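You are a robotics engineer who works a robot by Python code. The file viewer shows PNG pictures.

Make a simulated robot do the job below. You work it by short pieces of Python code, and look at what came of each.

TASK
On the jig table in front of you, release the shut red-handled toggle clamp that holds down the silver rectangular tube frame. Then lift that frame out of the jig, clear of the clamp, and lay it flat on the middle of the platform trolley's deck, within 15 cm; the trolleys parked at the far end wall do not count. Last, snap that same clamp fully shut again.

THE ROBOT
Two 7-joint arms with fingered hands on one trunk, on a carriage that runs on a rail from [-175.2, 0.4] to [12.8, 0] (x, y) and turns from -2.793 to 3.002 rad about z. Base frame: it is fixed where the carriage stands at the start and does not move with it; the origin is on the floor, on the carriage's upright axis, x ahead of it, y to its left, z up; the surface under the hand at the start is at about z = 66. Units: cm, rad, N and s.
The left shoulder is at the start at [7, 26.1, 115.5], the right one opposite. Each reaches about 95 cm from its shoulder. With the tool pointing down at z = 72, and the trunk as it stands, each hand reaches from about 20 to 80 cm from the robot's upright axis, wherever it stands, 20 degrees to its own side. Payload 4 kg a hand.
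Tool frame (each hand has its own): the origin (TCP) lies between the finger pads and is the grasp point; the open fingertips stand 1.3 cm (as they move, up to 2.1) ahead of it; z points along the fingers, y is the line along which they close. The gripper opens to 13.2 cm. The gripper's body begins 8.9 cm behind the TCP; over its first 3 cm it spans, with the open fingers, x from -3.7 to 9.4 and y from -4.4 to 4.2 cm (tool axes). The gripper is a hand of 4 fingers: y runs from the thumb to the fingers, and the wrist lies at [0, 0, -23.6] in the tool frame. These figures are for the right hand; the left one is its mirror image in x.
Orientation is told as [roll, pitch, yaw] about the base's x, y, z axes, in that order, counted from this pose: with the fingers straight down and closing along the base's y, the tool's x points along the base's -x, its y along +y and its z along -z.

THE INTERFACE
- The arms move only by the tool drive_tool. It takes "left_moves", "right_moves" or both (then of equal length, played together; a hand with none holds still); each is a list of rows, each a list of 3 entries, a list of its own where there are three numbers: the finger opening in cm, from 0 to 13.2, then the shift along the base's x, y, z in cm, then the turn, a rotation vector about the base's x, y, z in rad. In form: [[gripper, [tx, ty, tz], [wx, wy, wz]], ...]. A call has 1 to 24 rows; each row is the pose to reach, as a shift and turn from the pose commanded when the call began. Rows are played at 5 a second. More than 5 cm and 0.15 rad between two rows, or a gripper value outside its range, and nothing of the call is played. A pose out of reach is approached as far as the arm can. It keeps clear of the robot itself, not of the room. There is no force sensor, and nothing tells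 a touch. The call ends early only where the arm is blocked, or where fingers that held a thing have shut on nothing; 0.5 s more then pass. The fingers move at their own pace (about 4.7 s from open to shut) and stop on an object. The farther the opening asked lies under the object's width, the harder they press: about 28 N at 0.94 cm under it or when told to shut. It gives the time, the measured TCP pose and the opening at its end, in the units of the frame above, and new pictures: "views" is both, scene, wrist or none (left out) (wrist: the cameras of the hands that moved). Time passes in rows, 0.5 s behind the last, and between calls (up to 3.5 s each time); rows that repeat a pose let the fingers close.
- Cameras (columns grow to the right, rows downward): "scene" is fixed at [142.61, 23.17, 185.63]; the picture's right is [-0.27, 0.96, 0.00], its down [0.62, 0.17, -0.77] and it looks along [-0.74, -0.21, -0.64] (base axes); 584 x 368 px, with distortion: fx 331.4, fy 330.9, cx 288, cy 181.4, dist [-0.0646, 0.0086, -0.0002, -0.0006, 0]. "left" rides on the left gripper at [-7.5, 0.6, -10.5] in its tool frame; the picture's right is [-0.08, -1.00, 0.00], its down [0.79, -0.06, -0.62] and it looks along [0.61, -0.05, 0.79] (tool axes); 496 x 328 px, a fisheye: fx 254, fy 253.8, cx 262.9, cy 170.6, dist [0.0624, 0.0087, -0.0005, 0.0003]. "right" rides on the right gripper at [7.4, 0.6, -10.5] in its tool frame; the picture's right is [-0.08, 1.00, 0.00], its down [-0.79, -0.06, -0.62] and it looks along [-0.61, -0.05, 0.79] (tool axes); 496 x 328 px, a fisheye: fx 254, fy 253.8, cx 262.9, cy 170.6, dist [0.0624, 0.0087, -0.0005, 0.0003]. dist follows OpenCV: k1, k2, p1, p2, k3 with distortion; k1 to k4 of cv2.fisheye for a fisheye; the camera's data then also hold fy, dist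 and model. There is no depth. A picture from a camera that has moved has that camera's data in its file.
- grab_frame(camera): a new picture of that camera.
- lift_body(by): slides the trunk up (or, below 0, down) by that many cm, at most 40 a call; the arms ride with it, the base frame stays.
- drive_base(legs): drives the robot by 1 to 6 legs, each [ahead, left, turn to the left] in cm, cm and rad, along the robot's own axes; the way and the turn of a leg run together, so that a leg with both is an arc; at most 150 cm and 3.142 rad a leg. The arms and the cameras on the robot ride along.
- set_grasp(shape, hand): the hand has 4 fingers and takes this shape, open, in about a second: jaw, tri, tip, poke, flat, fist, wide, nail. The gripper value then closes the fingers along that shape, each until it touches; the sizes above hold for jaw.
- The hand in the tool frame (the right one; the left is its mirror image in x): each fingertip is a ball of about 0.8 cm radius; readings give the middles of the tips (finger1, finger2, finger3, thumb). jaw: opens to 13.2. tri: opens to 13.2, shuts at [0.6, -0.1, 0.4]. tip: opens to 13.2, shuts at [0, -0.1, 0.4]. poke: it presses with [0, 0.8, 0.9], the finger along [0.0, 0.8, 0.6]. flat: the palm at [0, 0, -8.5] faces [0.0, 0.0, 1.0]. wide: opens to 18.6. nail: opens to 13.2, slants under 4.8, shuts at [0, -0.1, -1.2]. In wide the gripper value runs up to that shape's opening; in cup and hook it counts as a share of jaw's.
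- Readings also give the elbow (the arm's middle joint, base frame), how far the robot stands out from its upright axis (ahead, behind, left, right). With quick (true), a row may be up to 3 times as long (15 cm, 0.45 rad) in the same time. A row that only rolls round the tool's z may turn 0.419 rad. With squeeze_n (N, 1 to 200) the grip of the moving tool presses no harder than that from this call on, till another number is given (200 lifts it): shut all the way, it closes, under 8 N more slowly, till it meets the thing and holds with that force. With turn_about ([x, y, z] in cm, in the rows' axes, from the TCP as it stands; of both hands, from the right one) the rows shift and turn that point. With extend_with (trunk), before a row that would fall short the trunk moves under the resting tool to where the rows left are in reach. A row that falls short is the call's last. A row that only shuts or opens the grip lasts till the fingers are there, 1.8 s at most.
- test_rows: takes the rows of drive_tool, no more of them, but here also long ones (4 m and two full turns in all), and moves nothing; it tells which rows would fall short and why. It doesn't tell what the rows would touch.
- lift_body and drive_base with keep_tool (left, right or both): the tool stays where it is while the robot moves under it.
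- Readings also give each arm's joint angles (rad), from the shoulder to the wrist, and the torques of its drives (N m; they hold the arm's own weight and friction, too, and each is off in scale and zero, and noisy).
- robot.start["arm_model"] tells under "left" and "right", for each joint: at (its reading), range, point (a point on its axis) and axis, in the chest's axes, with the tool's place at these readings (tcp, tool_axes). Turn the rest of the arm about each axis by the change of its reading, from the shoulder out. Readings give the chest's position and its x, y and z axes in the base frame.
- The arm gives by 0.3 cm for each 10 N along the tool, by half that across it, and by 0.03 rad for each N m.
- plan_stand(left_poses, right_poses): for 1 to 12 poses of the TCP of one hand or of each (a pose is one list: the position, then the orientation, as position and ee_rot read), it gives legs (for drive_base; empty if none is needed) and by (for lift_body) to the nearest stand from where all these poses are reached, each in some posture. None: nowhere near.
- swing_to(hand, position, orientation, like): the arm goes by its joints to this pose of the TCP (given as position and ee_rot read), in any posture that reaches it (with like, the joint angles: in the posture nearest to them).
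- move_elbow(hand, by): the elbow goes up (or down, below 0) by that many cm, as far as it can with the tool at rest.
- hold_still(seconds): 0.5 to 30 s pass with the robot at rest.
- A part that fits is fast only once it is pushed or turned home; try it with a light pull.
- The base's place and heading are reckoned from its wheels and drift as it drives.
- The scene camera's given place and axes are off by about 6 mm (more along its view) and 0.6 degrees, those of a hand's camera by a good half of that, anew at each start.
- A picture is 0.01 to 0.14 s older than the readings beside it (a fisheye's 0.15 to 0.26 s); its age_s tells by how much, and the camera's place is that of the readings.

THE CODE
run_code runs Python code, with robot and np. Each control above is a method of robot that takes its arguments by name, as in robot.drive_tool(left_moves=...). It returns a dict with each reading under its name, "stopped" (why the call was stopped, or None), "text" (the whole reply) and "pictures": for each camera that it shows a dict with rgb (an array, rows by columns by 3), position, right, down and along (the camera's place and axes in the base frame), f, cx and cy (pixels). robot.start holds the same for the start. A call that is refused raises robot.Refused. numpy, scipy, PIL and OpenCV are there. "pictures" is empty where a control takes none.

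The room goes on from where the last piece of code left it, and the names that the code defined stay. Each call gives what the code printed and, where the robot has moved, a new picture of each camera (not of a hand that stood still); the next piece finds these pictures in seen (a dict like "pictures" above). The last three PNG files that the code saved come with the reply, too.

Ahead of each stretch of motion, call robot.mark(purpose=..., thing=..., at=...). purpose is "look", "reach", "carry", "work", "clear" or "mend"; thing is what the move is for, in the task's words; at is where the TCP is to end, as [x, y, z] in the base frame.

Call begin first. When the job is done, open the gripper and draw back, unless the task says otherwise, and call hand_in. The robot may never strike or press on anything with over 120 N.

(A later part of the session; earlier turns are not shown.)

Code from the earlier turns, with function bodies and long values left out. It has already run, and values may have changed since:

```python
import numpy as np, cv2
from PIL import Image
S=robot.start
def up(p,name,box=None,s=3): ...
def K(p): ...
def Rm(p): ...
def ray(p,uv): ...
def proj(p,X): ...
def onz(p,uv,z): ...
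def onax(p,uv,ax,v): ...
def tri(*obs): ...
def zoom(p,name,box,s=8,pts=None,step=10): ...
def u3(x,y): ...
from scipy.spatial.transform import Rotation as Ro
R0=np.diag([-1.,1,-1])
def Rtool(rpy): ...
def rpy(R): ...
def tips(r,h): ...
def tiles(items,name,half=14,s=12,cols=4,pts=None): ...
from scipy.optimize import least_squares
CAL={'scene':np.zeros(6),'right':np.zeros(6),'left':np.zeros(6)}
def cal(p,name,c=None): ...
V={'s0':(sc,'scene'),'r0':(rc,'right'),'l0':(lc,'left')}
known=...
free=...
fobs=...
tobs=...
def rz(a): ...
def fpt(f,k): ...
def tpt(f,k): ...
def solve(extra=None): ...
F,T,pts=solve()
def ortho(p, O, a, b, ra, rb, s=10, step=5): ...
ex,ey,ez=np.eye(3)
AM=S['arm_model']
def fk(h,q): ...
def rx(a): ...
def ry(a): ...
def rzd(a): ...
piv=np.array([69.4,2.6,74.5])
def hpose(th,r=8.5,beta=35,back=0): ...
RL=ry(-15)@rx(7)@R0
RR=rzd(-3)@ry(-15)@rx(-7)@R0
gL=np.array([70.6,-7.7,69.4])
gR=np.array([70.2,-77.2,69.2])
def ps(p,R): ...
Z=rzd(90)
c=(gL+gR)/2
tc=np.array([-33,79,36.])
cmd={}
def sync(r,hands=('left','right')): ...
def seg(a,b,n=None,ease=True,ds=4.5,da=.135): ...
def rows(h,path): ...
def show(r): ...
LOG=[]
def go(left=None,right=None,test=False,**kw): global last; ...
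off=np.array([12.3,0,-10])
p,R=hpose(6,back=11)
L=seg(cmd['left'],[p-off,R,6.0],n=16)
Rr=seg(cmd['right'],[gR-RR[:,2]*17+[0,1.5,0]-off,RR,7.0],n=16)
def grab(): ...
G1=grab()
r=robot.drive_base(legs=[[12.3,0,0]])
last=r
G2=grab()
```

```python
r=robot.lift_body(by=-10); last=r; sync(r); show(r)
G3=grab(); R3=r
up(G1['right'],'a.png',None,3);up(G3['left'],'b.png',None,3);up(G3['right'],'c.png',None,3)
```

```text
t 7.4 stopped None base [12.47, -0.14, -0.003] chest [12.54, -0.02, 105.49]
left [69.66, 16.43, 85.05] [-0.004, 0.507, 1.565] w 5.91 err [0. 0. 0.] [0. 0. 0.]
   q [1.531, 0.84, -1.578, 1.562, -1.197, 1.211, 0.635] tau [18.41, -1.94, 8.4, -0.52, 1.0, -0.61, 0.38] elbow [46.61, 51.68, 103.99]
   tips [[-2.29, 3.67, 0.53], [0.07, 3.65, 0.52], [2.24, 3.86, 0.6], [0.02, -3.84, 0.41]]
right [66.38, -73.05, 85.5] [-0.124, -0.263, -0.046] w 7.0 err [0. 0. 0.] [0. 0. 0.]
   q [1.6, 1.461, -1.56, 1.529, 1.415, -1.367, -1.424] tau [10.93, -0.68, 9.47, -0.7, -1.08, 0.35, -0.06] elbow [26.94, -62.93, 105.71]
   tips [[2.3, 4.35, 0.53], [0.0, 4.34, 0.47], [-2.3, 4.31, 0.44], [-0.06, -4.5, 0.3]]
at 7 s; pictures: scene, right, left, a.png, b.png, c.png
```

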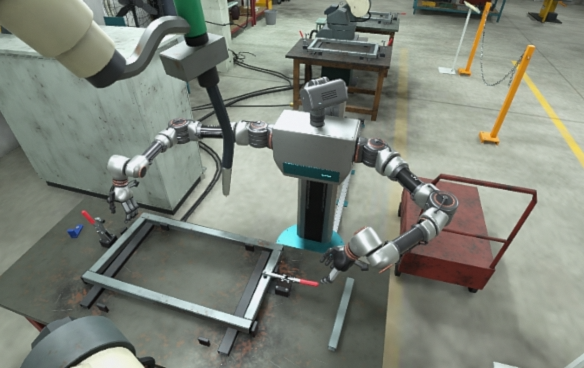

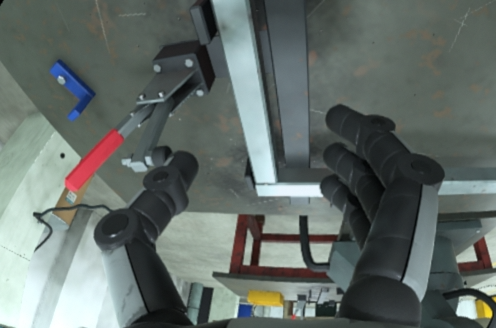

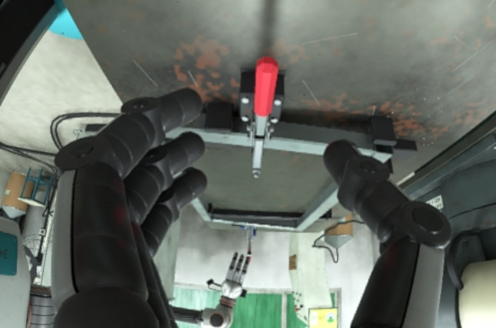

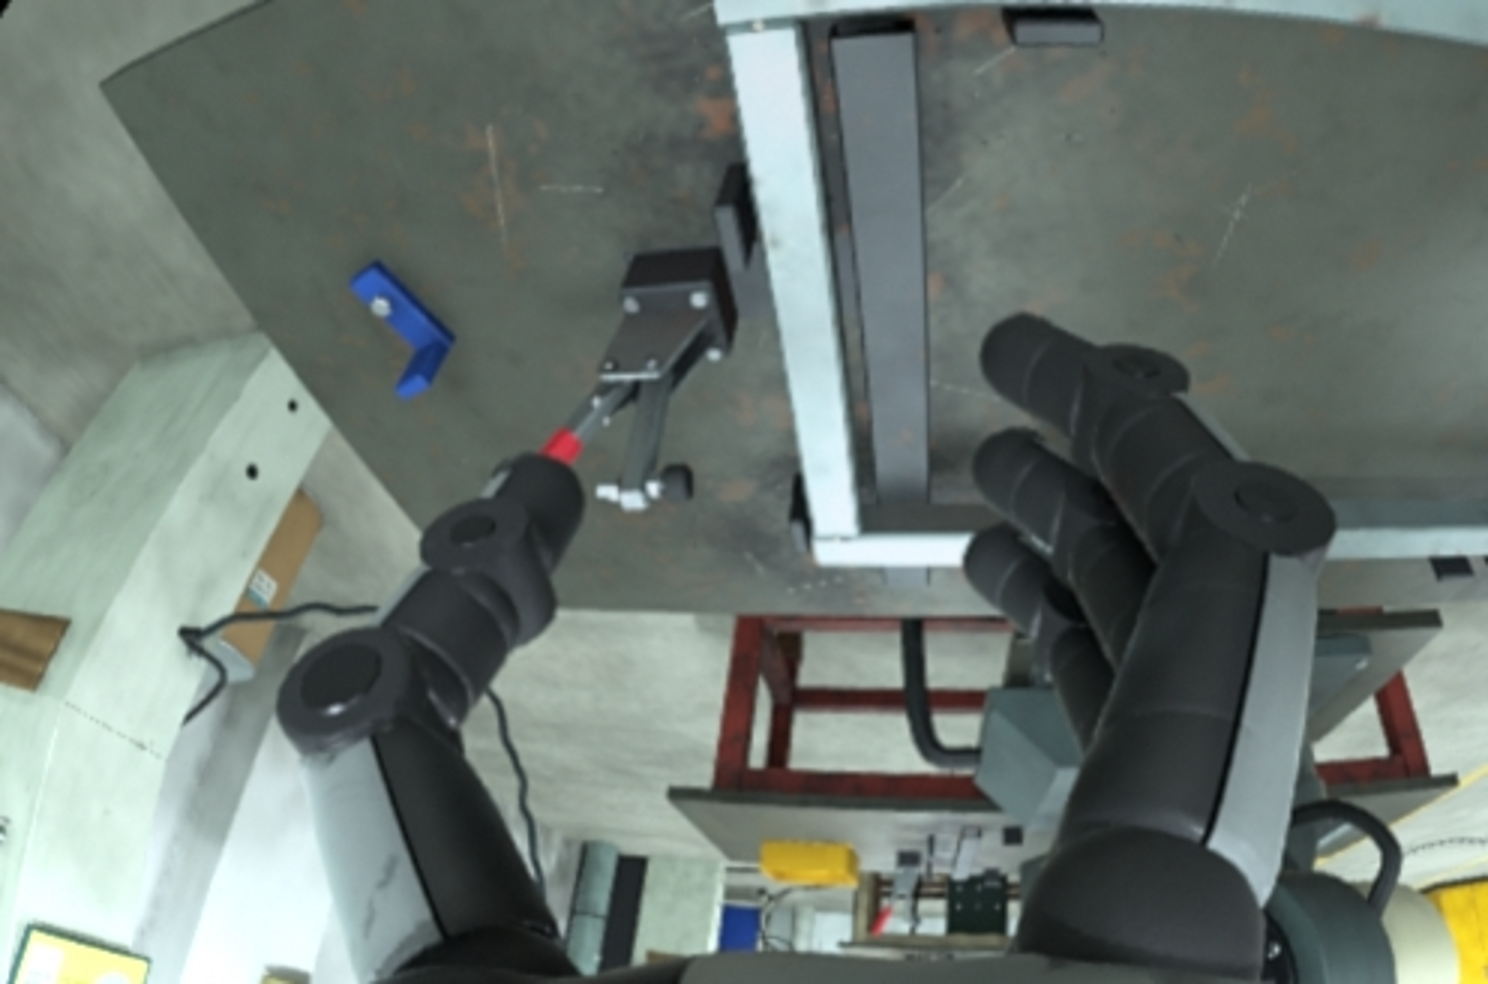

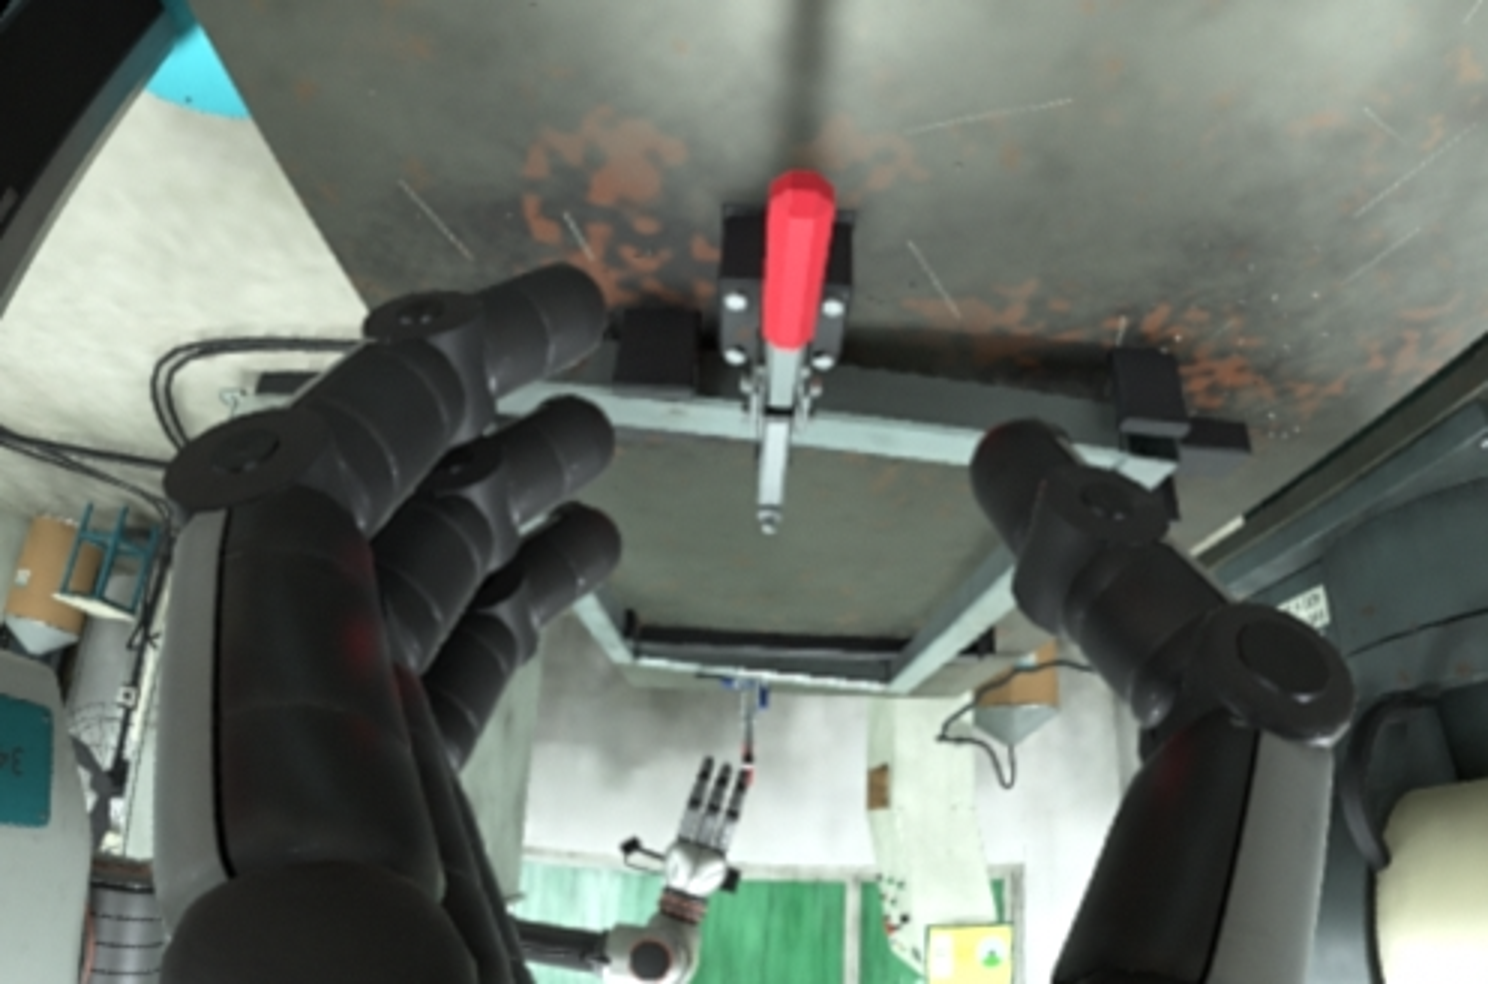

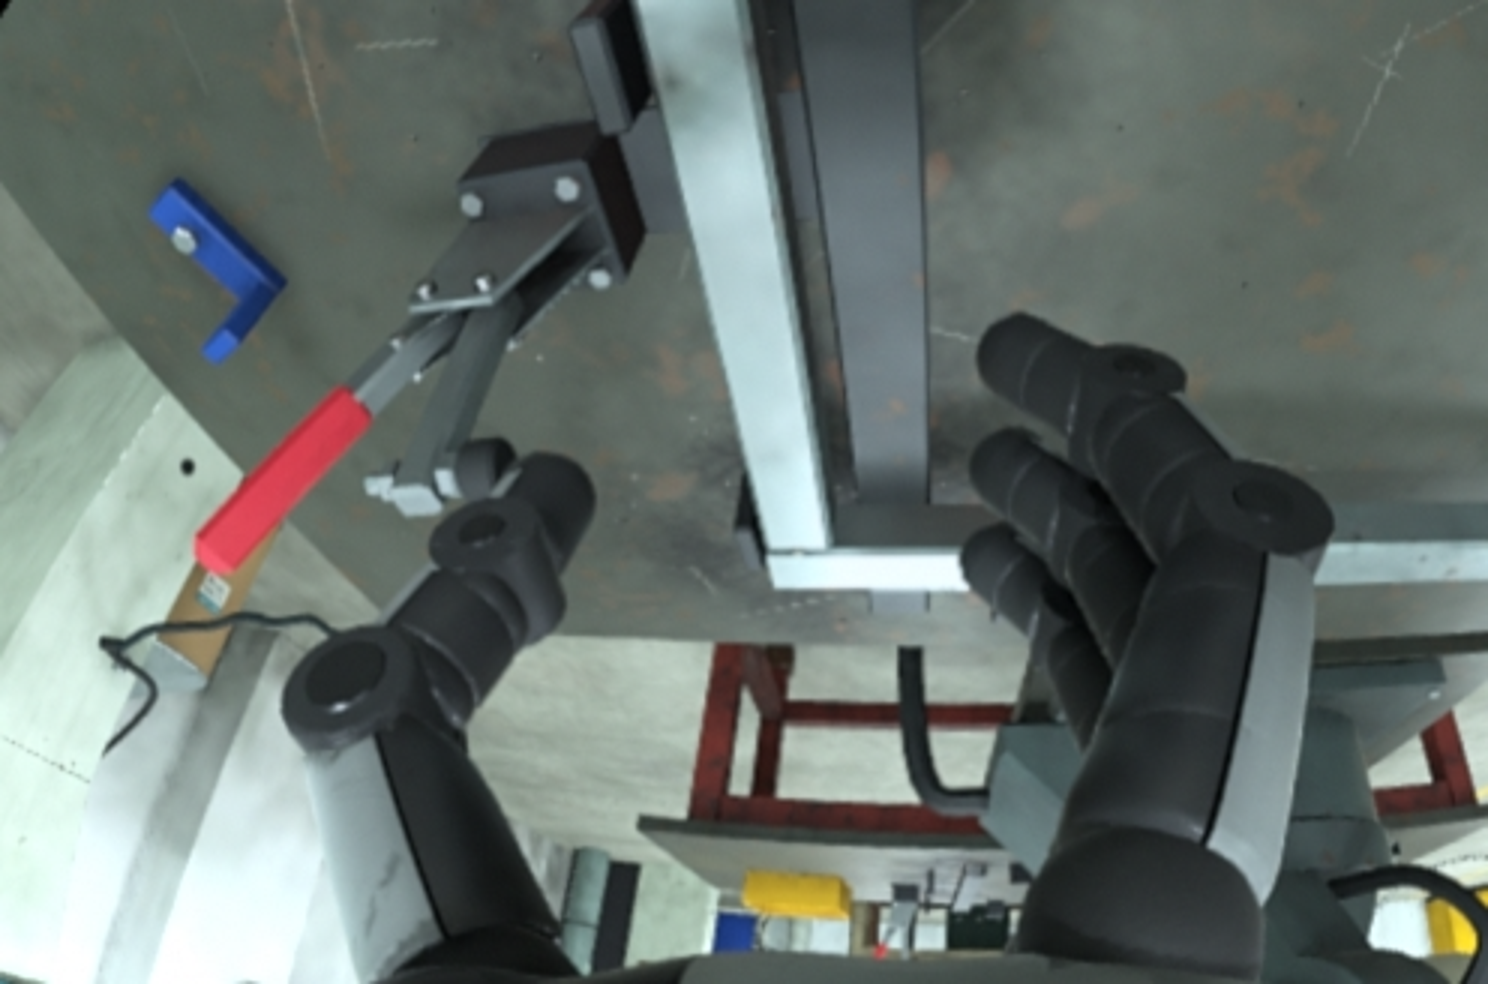

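```python
V.update({'l1':(G1['left'],'left'),'l2':(G2['left'],'left'),'l3':(G3['left'],'left'),'r1':(G1['right'],'right'),'r2':(G2['right'],'right'),'r3':(G3['right'],'right')})
def add(n,**k):
    free.setdefault(n,[]).extend([(v,u3(*uv)) for v,uv in k.items()])
for v,k,uv in fobs: free.setdefault('F'+('f' if k[0]>0 else 'n')+('l' if k[1]>0 else 'r')+('i' if k[2] else 'o'),[]).append((v,uv))
add('Ffro',r1=(815,565),r2=(792,453),r3=(773,587),l1=(985,628),l2=(900,627))
add('Ffri',r1=(860,533),r2=(843,409),r3=(831,547))
add('Fnri',r1=(802,22))
add('Fnlo',l1=(661,232),l2=(456,235)); add('Fnli',l1=(722,277))
add('Fflo',l1=(1309,337),l2=(1146,316)); add('Ffli',l1=(1234,356),l2=(1071,338))
add('Fnro',l1=(703,599))
add('Fnlb',l1=(667,197),l2=(470,199))
add('spin',l1=(1001,371),l2=(775,357),l3=(768,527))
add('bolt_n',l1=(982,218),l2=(745,204),l3=(735,356)); add('bolt_f',l2=(824,209),l3=(823,361))
add('bolt_n2',l1=(1003,163),l2=(748,145),l3=(735,301)); add('bolt_f2',l2=(832,151),l3=(833,307))
free['bolt_n2'].append(('r0',(328,47.3))); free['bolt_f2'].append(('s0',(286.2,289)))
add('spot',l1=(908,275),l2=(692,266),l3=(672,408))
add('stop1',l1=(899,252),l2=(676,240),l3=(655,392)); add('stop2',l1=(1293,306),l2=(1121,283),l3=(1154,428))
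add('ob1',r1=(699,299),r2=(636,83),r3=(567,188)); add('ob2',r1=(714,354),r2=(657,160),r3=(599,278)); add('ob3',r1=(631,304),r2=(556,97),r3=(471,204))
add('op1',r1=(652,364),r2=(573,146),r3=(484,284)); add('op2',r1=(610,366),r2=(522,153),r3=(425,291))
add('ospin',r1=(598,492),r2=(483,277),r3=(366,486)); add('oarm',r1=(633,502),r2=(531,283),r3=(417,499))
add('otip',r2=(348,334),r3=(217,549),l1=(832,717),l2=(749,715)); free['otip'].append(('s0',(83.2,212)))
add('ored0',r1=(568,438),r2=(464,231),r3=(353,402))
add('blue',r1=(380,306),r2=(283,143),r3=(184,239)); free['blue'].append(('s0',(77,226.6)))
add('railR',r1=(929,585),r2=(925,497),r3=(929,613))
add('scr',r1=(601,190),r3=(436,43)); add('scr2',r2=(1185,176),r3=(1245,284))
add('htip',l1=(1163,37),l3=(802,187))
add('pin1',l2=(814,243),l3=(817,410)); add('pin1n',l1=(1016,254),l2=(754,239),l3=(742,405)); free['pin1n'].append(('r0',(322.6,55.5)))
add('pin2n',l1=(1031,219),l3=(743,383)); free['pin2n'].append(('r0',(335.3,55.3)))
def solve2(verbose=True):
    names=list(free); vs=[v for v in V if v[0]!='s']
    x0=np.concatenate([CAL['scene'],CAL['right'],CAL['left'],T]+[tri(*[(cal(*V[v]),uv) for v,uv in free[n]])[0] for n in names]+[np.zeros(6*len(vs))])
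    n0=24+3*len(names)
    def cams_(x):
        C={'scene':x[:6],'right':x[6:12],'left':x[12:18]}
        return {k:cal(p,n,C[n]+(x[n0+6*vs.index(k):n0+6*vs.index(k)+6] if k in vs else 0)) for k,(p,n) in V.items()}
    byv={v:[(i,uv) for i,n in enumerate(names) for w,uv in free[n] if w==v] for v in V}
    def res(x):
        cams=cams_(x)
        r=[x[:6]/[.45,.45,.8,.45,.45,.45],x[6:12]/[.3,.3,.5,.3,.3,.3],x[12:18]/[.3,.3,.5,.3,.3,.3],x[n0:]/np.tile([.1,.1,.1,.1,.1,.1],len(vs))]
        for v,X,uv,s in known: r.append((proj(cams[v],X)[0]-uv)/s)
        for v,k,uv in tobs: r.append((proj(cams[v],tpt(x[18:24],k))[0]-uv)/.6)
        PX=x[24:n0].reshape(-1,3); pts=dict(zip(names,PX))
        for v,o in byv.items():
            if o: r.append(((proj(cams[v],PX[[i for i,_ in o]])-np.array([uv for _,uv in o]))/.7).ravel())
        z=lambda a,b,s=.05:(pts[a][2]-pts[b][2])/s
        r.append([z('hT1','hT2'),z('tubeA','tubeB'),z('stop1','stop2')]+[z(a,'bolt_n') for a in('bolt_f','bolt_n2','bolt_f2','ob1','ob2','ob3')]+[z(a,'spot',.1) for a in names if a[0]=='F' and a[-1]!='b'])
        return np.concatenate(r)
    o=least_squares(res,x0,loss='soft_l1',max_nfev=30); x=o.x; sd=np.sqrt(np.diag(np.linalg.inv(o.jac.T@o.jac)))
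    CAL.update({'scene':x[:6],'right':x[6:12],'left':x[12:18]})
    print('cost',o.cost,len(o.fun)-len(x),CAL); print('trolley',x[18:24],np.degrees(x[21]),sd[18:24])
    pts=dict(zip(names,x[24:n0].reshape(-1,3)))
    if verbose:
        for i,n in enumerate(names): print(n,pts[n],sd[24+3*i:27+3*i])
    return x[18:24],pts,cams_(x)
T,pts,C=solve2()
```

```text
cost 94.87651040704768 228 {'scene': array([-0.08, -0.22,  0.58,  0.43, -0.2 , -0.33]), 'right': array([ 0.12, -0.28, -0.66,  0.33,  0.28, -0.15]), 'left': array([-0.02,  0.  ,  0.67, -0.19, -0.17, -0.06])}
trolley [-29.84  79.9   34.22  -0.01  73.98  49.48] -0.30158950365537474 [2.03 0.75 1.86 0.01 1.4  0.73]
htip [69.62 14.16 76.04] [0.12 0.15 0.18]
red0 [69.67  7.18 75.2 ] [0.17 0.18 0.36]
spin [69.66 -7.23 76.35] [0.12 0.14 0.16]
bolt_f [71.65 -1.78 70.28] [0.13 0.13 0.13]
bolt_n [67.62 -1.72 70.29] [0.12 0.12 0.13]
pin1 [71.12  0.26 74.3 ] [0.14 0.14 0.23]
spot [64.52 -6.25 71.03] [0.12 0.23 0.22]
stop1 [63.69 -4.47 70.71] [0.12 0.13 0.16]
stop2 [89.63 -4.47 70.7 ] [0.17 0.16 0.16]
stop3 [ 99.   -20.39  69.58] [0.23 0.2  0.34]
tubeA [58.5  27.32 68.55] [0.15 0.14 0.26]
tubeB [58.26 24.46 68.54] [0.15 0.17 0.26]
tab [46.72 41.96 65.55] [0.34 0.19 0.84]
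railR [100.37 -70.45  68.22] [0.27 0.22 0.23]
hT1 [ 3.9  59.45 88.6 ] [0.97 0.4  0.56]
hT2 [  4.29 101.67  88.6 ] [0.88 0.81 0.56]
cross [ 6.28 56.84 56.11] [2.51 0.88 2.79]
lowc [ 5.39 55.41 12.59] [1.67 0.59 2.68]
ob1 [ 67.3  -82.68  70.29] [0.19 0.19 0.14]
ob2 [ 71.34 -82.75  70.29] [0.21 0.19 0.14]
Fflo [91.84 -5.94 71.51] [0.2  0.18 0.25]
Ffli [88.24 -9.51 71.22] [0.19 0.24 0.23]
Ffro [ 91.25 -79.06  71.83] [0.27 0.22 0.21]
Ffri [ 88.03 -75.46  71.24] [0.3  0.2  0.24]
Fnro [ 50.04 -77.71  70.99] [0.52 0.68 0.25]
Fnri [ 52.79 -74.81  70.95] [0.19 0.18 0.27]
Fnlo [50.56 -4.15 70.93] [0.19 0.29 0.27]
Fnli [53.78 -7.8  70.98] [0.16 0.31 0.25]
Fnlb [50.1  -5.77 66.33] [0.26 0.58 0.6 ]
bolt_n2 [67.61  2.29 70.29] [0.12 0.12 0.13]
bolt_f2 [71.67  2.28 70.29] [0.13 0.14 0.14]
ob3 [ 67.27 -86.7   70.29] [0.21 0.21 0.14]
op1 [ 68.12 -84.64  74.58] [0.27 0.26 0.34]
op2 [ 68.01 -87.01  74.62] [0.27 0.28 0.33]
ospin [ 69.2  -86.07  82.31] [0.25 0.26 0.23]
oarm [ 69.52 -84.2   82.62] [0.26 0.24 0.24]
otip [ 69.46 -91.56  84.39] [0.23 0.28 0.18]
ored0 [ 69.17 -88.65  78.68] [0.26 0.28 0.27]
blue [  66.75 -105.69   67.71] [0.26 0.41 0.34]
scr [ 62.09 -88.09  66.01] [0.26 0.34 0.51]
scr2 [ 75.84 -55.92  65.94] [0.6  0.45 0.91]
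pin1n [68.26  0.25 74.48] [0.13 0.14 0.18]
pin2n [68.29  2.78 74.61] [0.13 0.15 0.16]
at 7 s; pictures: none, as the robot has not moved
```

```python
for n in free:
    if n[0]=='F' or n=='spot': print(n,tri(*[(C[v],uv) for v,uv in free[n]]))
zoom(C['l1'],'a.png',(210,20,450,130),6)
zoom(C['l2'],'b.png',(145,20,405,130),6)
zoom(C['l3'],'c.png',(195,235,275,328),10)
```

```text
spot (array([64.51, -6.74, 70.46]), [0.18, 0.15, 0.16, 0.06, 0.06, 0.16])
Fflo (array([91.68, -5.81, 71.79]), [0.05, 0.05, 0.07, 0.08])
Ffli (array([88.12, -9.34, 71.47]), [0.07, 0.12, 0.24, 0.08])
Ffro (array([ 91.11, -79.04,  72.1 ]), [0.27, 0.08, 0.07, 0.22, 0.14, 0.24, 0.25])
Ffri (array([ 87.8, -75.4,  71.5]), [0.07, 0.11, 0.05, 0.05, 0.06])
Fnro (array([ 49.75, -78.49,  70.02]), [0.16, 0.16])
Fnri (array([ 53.15, -75.06,  69.4 ]), [0.14, 0.17, 0.08])
Fnlo (array([50.13, -5.44, 69.62]), [0.13, 0.12, 0.07, 0.07])
Fnli (array([53.55, -9.18, 69.58]), [0.14, 0.03, 0.12])
Fnlb (array([50.1 , -5.76, 66.33]), [0.07, 0.07])
at 7 s; pictures: a.png, b.png, c.png
```

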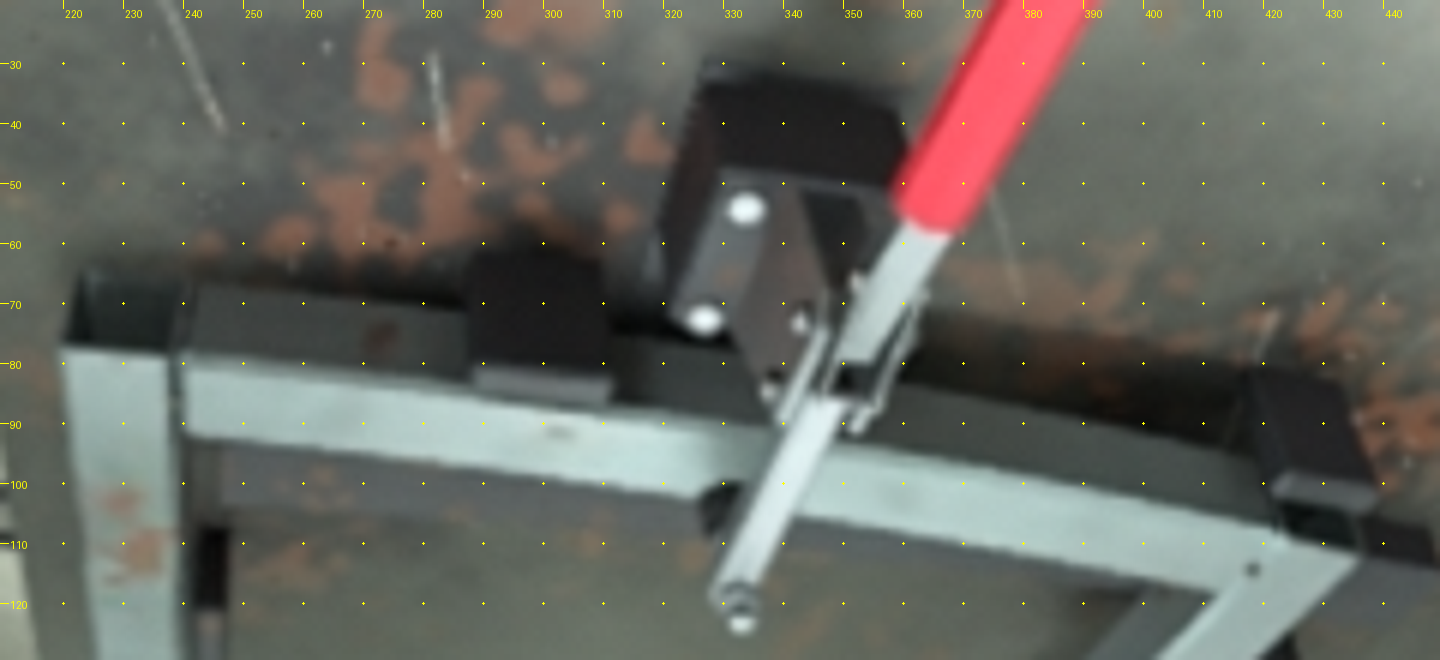

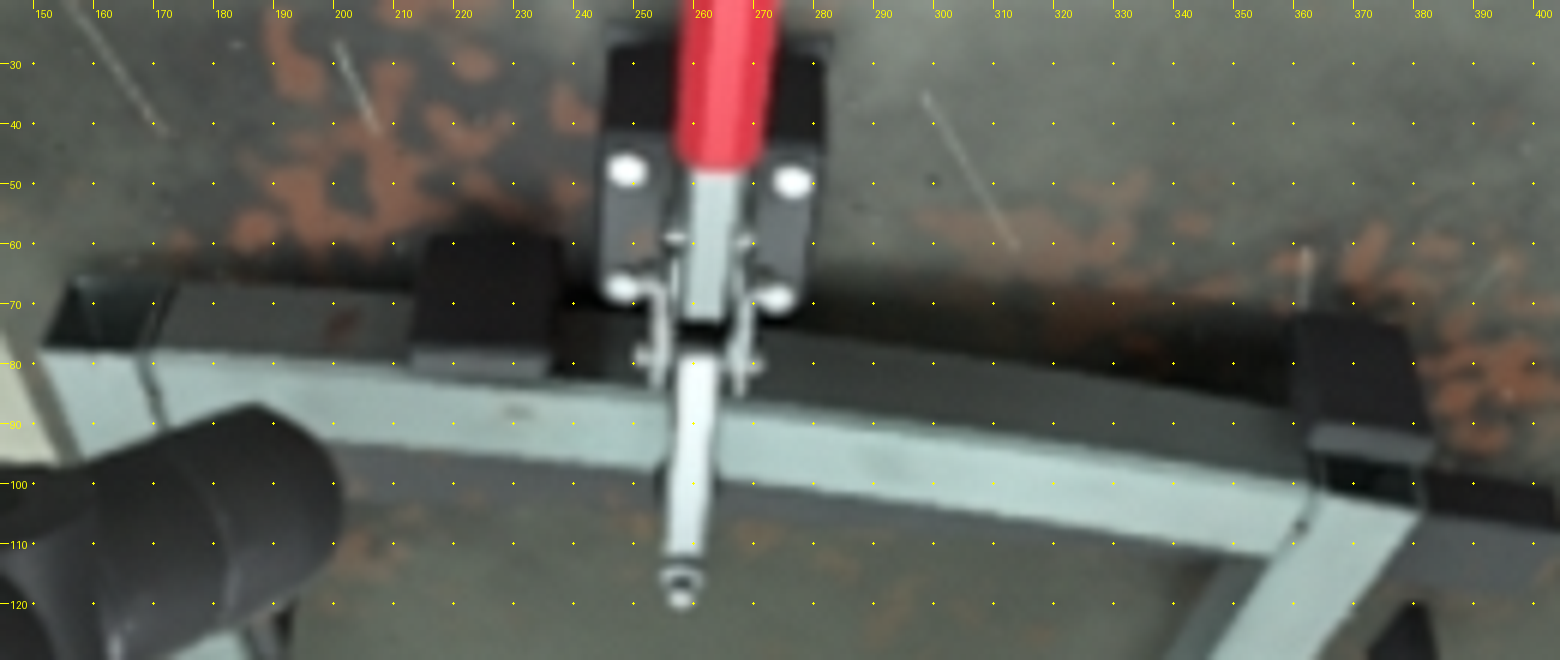

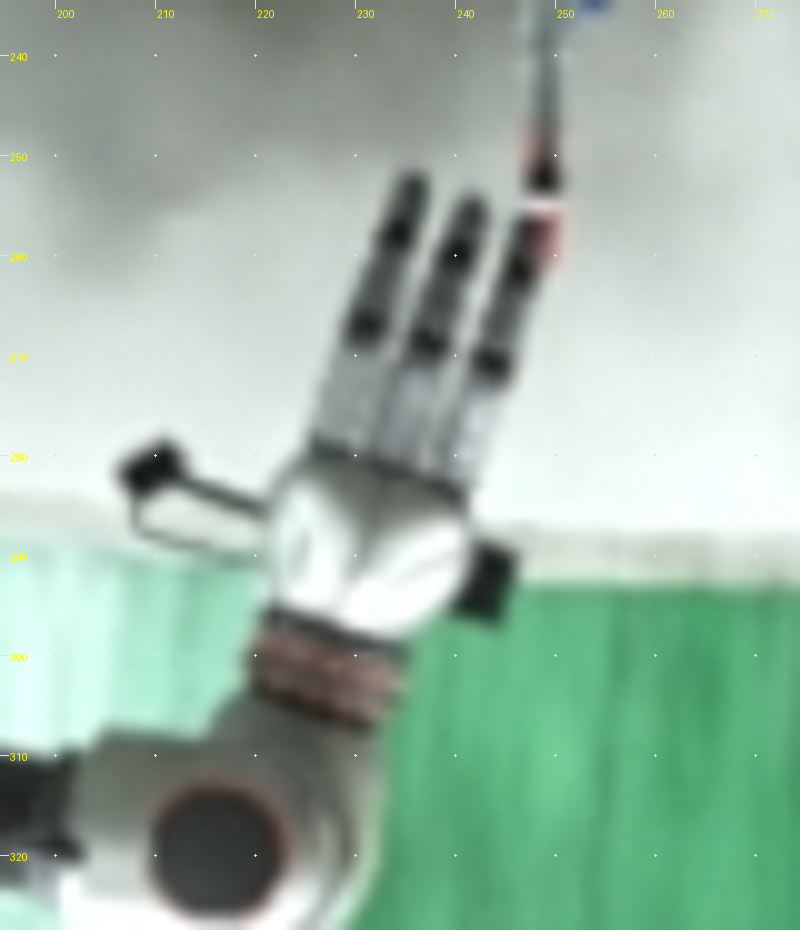

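```python
import inspect
def solve3(verbose=True):
    names=list(free); vs=[v for v in V if v[0]!='s']
    x0=np.concatenate([CAL['scene'],CAL['right'],CAL['left'],T]+[tri(*[(cal(*V[v]),uv) for v,uv in free[n]])[0] for n in names]+[np.zeros(6*len(vs)),[70.7,-42.2,70.7,0,-.05,0,41.4,73.2,3.5]])
    n0=24+3*len(names)
    def cams_(x):
        C={'scene':x[:6],'right':x[6:12],'left':x[12:18]}
        return {k:cal(p,n,C[n]+(x[n0+6*vs.index(k):n0+6*vs.index(k)+6] if k in vs else 0)) for k,(p,n) in V.items()}
    byv={v:[(i,uv) for i,n in enumerate(names) for w,uv in free[n] if w==v] for v in V}
    def res(x):
        cams=cams_(x); f=x[-9:]
        r=[x[:6]/[.45,.45,.8,.45,.45,.45],x[6:12]/[.3,.3,.5,.3,.3,.3],x[12:18]/[.3,.3,.5,.3,.3,.3],x[n0:-9]/np.tile([.1,.1,.1,.1,.1,.1],len(vs))]
        for v,X,uv,s in known: r.append((proj(cams[v],X)[0]-uv)/s)
        for v,k,uv in tobs: r.append((proj(cams[v],tpt(x[18:24],k))[0]-uv)/.6)
        PX=x[24:n0].reshape(-1,3); pts=dict(zip(names,PX))
        for v,o in byv.items():
            if o: r.append(((proj(cams[v],PX[[i for i,_ in o]])-np.array([uv for _,uv in o]))/.7).ravel())
        z=lambda a,b,s=.05:(pts[a][2]-pts[b][2])/s
        r.append([z('hT1','hT2'),z('tubeA','tubeB'),z('stop1','stop2')]+[z(a,'bolt_n') for a in('bolt_f','bolt_n2','bolt_f2','ob1','ob2','ob3')])
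        Rf=Ro.from_rotvec(f[3:6]).as_matrix()
        for a in names:
            if a[0]=='F':
                i=a[3]=='i'; q=np.array([(1 if a[1]=='f' else -1)*(f[6]/2-i*f[8]),(1 if a[2]=='l' else -1)*(f[7]/2-i*f[8]),-f[8]*(a[3]=='b')])
                r.append((f[:3]+Rf@q-pts[a])/.07)
        return np.concatenate(r)
    o=least_squares(res,x0,loss='soft_l1',max_nfev=30); x=o.x; sd=np.sqrt(np.diag(np.linalg.inv(o.jac.T@o.jac)))
    CAL.update({'scene':x[:6],'right':x[6:12],'left':x[12:18]})
    print('cost',o.cost,len(o.fun)-len(x),CAL); print('trolley',x[18:24],np.degrees(x[21]),sd[18:24]); print('frame',x[-9:],np.degrees(x[-6:-3]),sd[-9:])
    pts=dict(zip(names,x[24:n0].reshape(-1,3)))
    if verbose:
        for i,n in enumerate(names): print(n,pts[n],end='; ')
    return x[18:24],x[-9:],pts,cams_(x)
T,F,pts,C=solve3()
def intool(c,r,h,uv,x):
    o,d=ray(c,uv); R=Rtool(r[h+'_ee_rot']); o=R.T@(o-np.array(r[h+'_position'])); d=R.T@d
    return o+d*(x-o[0])/d[0]
print()
for n,uv,x in [('th dist',(483,528),.9),('th mid',(345,675),1.0),('f dist',(1130,362),3.15),('f mid',(1262,498),3.25),('th out',(283,700),.8),('f out',(1334,520),3.1)]:
    print('open7',n,intool(C['r3'],R3,'right',u3(*uv),x))
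for n,uv,x in [('th dist',(363,535),.9),('th mid',(362,667),1.0),('f dist',(1235,372),3.15),('f mid',(1275,503),3.25)]:
    print('open13',n,intool(C['r0'],S,'right',u3(*uv),x))
for n,uv,x in [('th dist',(1108,500),-.9),('th mid',(1280,660),-1.0),('f dist',(420,312),-3.15),('f mid',(247,450),-3.25)]:
    print('open6 L',n,intool(C['l3'],R3,'left',u3(*uv),x))
print('pad tip',onax(C['r1'],u3(690,483),0,69.3),onax(C['r2'],u3(600,255),0,69.3))
Image.fromarray(np.hstack([ortho(C[v],[69.3,0,0],ey,ez,(-74,-96),(88,64),30,2) for v in('r1','r3')])).save('a.png')
```

```text
cost 48.65881797060034 238 {'scene': array([-0.03, -0.52,  0.72,  0.26, -0.24, -0.26]), 'right': array([ 0.09, -0.28, -0.76,  0.08,  0.36, -0.17]), 'left': array([-0.05,  0.04,  0.67, -0.09, -0.1 ,  0.33])}
trolley [-29.84  79.91  33.65  -0.01  73.94  49.49] -0.30893833832008905 [1.97 0.73 1.83 0.   1.34 0.71]
frame [ 70.71 -42.24  70.74  -0.    -0.06  -0.01  41.73  72.99   3.51] [-0.14 -3.44 -0.39] [0.13 0.13 0.14 0.   0.   0.   0.16 0.18 0.07]
htip [69.72 14.14 76.06]; red0 [69.77  7.16 75.24]; spin [69.74 -7.28 76.35]; bolt_f [71.79 -1.8  70.29]; bolt_n [67.73 -1.73 70.29]; pin1 [71.24  0.25 74.31]; spot [64.62 -6.88 70.33]; stop1 [63.8  -4.46 70.75]; stop2 [89.81 -4.57 70.75]; stop3 [ 99.11 -20.41  69.77]; tubeA [58.61 27.27 68.58]; tubeB [58.36 24.41 68.58]; tab [46.8  41.91 65.38]; railR [100.48 -70.36  68.49]; hT1 [ 4.16 59.37 88.51]; hT2 [  4.65 101.39  88.51]; cross [ 6.27 56.84 55.72]; lowc [ 5.46 55.35 12.04]; ob1 [ 67.45 -82.72  70.3 ]; ob2 [ 71.52 -82.78  70.3 ]; Fflo [91.8  -5.88 71.92]; Ffli [88.26 -9.36 71.68]; Ffro [ 91.28 -78.92  72.12]; Ffri [ 87.8  -75.33  71.82]; Fnro [ 49.63 -78.6   69.58]; Fnri [ 53.18 -75.06  69.74]; Fnlo [50.17 -5.59 69.37]; Fnli [53.63 -9.14 69.61]; Fnlb [50.3  -5.66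 65.96]; bolt_n2 [67.74  2.29 70.29]; bolt_f2 [71.81  2.25 70.29]; ob3 [ 67.43 -86.75  70.29]; op1 [ 68.24 -84.65  74.66]; op2 [ 68.13 -87.02  74.7 ]; ospin [ 69.27 -86.07  82.43]; oarm [ 69.58 -84.2   82.73]; otip [ 69.52 -91.57  84.51]; ored0 [ 69.27 -88.66  78.78]; blue [  66.9  -105.69   67.83]; scr [ 62.23 -88.13  66.02]; scr2 [ 75.88 -55.88  66.15]; pin1n [68.36  0.24 74.48]; pin2n [68.38  2.76 74.61]; 
open7 th dist [ 0.9  -5.04 -1.35]
open7 th mid [ 1.   -6.16 -4.68]
open7 f dist [ 3.15  5.39 -1.13]
open7 f mid [ 3.25  5.69 -4.68]
open7 th out [ 0.8  -7.24 -5.01]
open7 f out [ 3.1   6.59 -4.98]
open13 th dist [ 0.9  -7.2  -1.47]
open13 th mid [ 1.   -5.69 -4.61]
open13 f dist [ 3.15  7.01 -1.68]
open13 f mid [ 3.25  5.85 -4.88]
open6 L th dist [-0.9  -4.52 -1.29]
open6 L th mid [-1.   -5.79 -4.5 ]
open6 L f dist [-3.15  5.02 -1.2 ]
open6 L f mid [-3.25  5.45 -4.54]
pad tip [ 69.3  -81.45  81.97] [ 69.3  -81.52  81.97]
at 7 s; pictures: a.png
```

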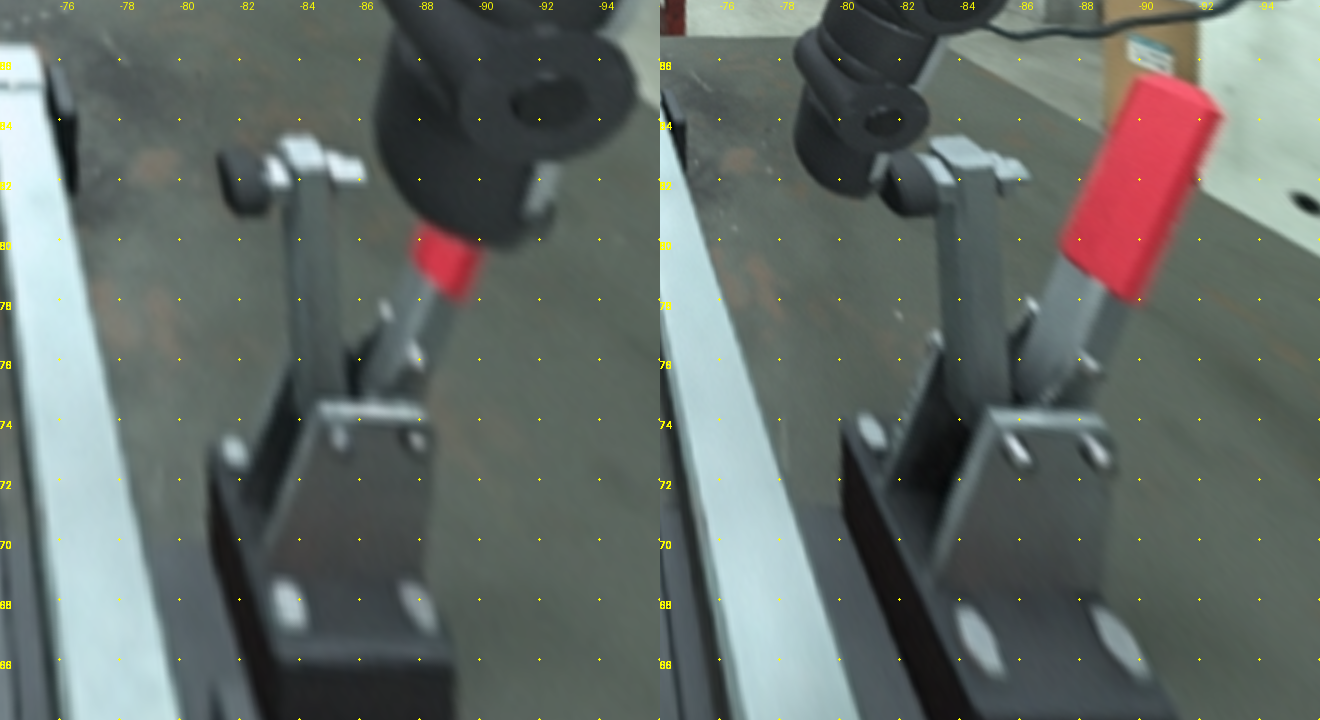

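```python
print('near stop',onz(C['r1'],u3(1015,44),69.75),onz(C['r1'],u3(1103,44),69.75))
piv=np.array([69.75,2.7,74.6])
Fc=F[:3].copy(); Rf=Ro.from_rotvec(F[3:6]).as_matrix(); D=14.0
RL=Rf@ry(-11)@rzd(90)@R0; RR=Rf@ry(-8)@rzd(-90)@R0
gL=Fc+Rf@[19.11,D,-1.85]-RL@[0,0,.45]; gR=Fc+Rf@[-19.11,-D,-1.72]-RR@[0,0,.45]
print(gL,gR,RL[:,2],RR[:,2])
def hpose(th,r=8.6,beta=35,back=0):
    R=rzd(-.3)@rx(th-beta)@rzd(90)@R0
    return piv+r*np.array([0,np.cos(np.radians(th)),np.sin(np.radians(th))])-back*R[:,2],R
p,R=hpose(7.3,back=.25)
L=seg(cmd['left'],[p,R,4.0],n=12); Rr=seg(cmd['right'],[gR-RR[:,2]*10,RR,6.2],n=12)
robot.mark(purpose="reach",thing="red-handled toggle clamp",at=[float(v) for v in p])
r=go(L,Rr,views='both')
G4=grab(); R4=r
ax=[piv+k*np.array([0,np.cos(.127),np.sin(.127)]) for k in(4.6,8.6,11.5)]
zoom(cal(G4['left'],'left'),'a.png',(0,0,496,328),3,ax,step=50); zoom(G4['scene'],'b.png',(250,220,400,320),8); up(G4['right'],'c.png',None,3)
```

```text
near stop [ 54.78 -66.02  69.75] [ 54.79 -62.18  69.75]
[ 89.88 -28.37  70.44] [ 51.55 -56.11  68.35] [ 0.25 -0.   -0.97] [ 0.2  -0.   -0.98]
t 10.3 stopped None base [12.47, -0.14, -0.003] chest [12.57, -0.03, 105.48]
left [69.72, 11.34, 75.86] [0.006, 0.492, 1.569] w 4.06 err [-0.03 -0.01 -0.05] [-0.49  0.31  0.04]
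   q [1.414, 0.712, -1.642, 1.51, -1.293, 1.059, 0.672] tau [19.93, -0.5, 8.57, 0.53, 0.96, -0.6, 0.45] elbow [49.24, 47.93, 100.27]
   tips [[-2.29, 2.83, 0.52], [0.01, 2.76, 0.56], [2.33, 2.85, 0.55], [-0.01, -2.91, 0.25]]
right [49.4, -56.03, 77.97] [0.202, -0.001, -1.578] w 6.33 err [-0.17  0.05 -0.18] [ 0.07 -0.13 -0.01]
   q [1.496, 1.881, -1.688, 2.349, 1.353, -1.243, 0.508] tau [3.02, 1.69, 9.04, -0.18, -0.89, 0.27, -0.09] elbow [11.25, -62.42, 106.0]
   tips [[2.37, 3.94, 0.49], [-0.03, 4.0, 0.54], [-2.32, 3.99, 0.48], [0.0, -4.16, 0.38]]
at 10 s; pictures: scene, right, left, a.png, b.png, c.png
```

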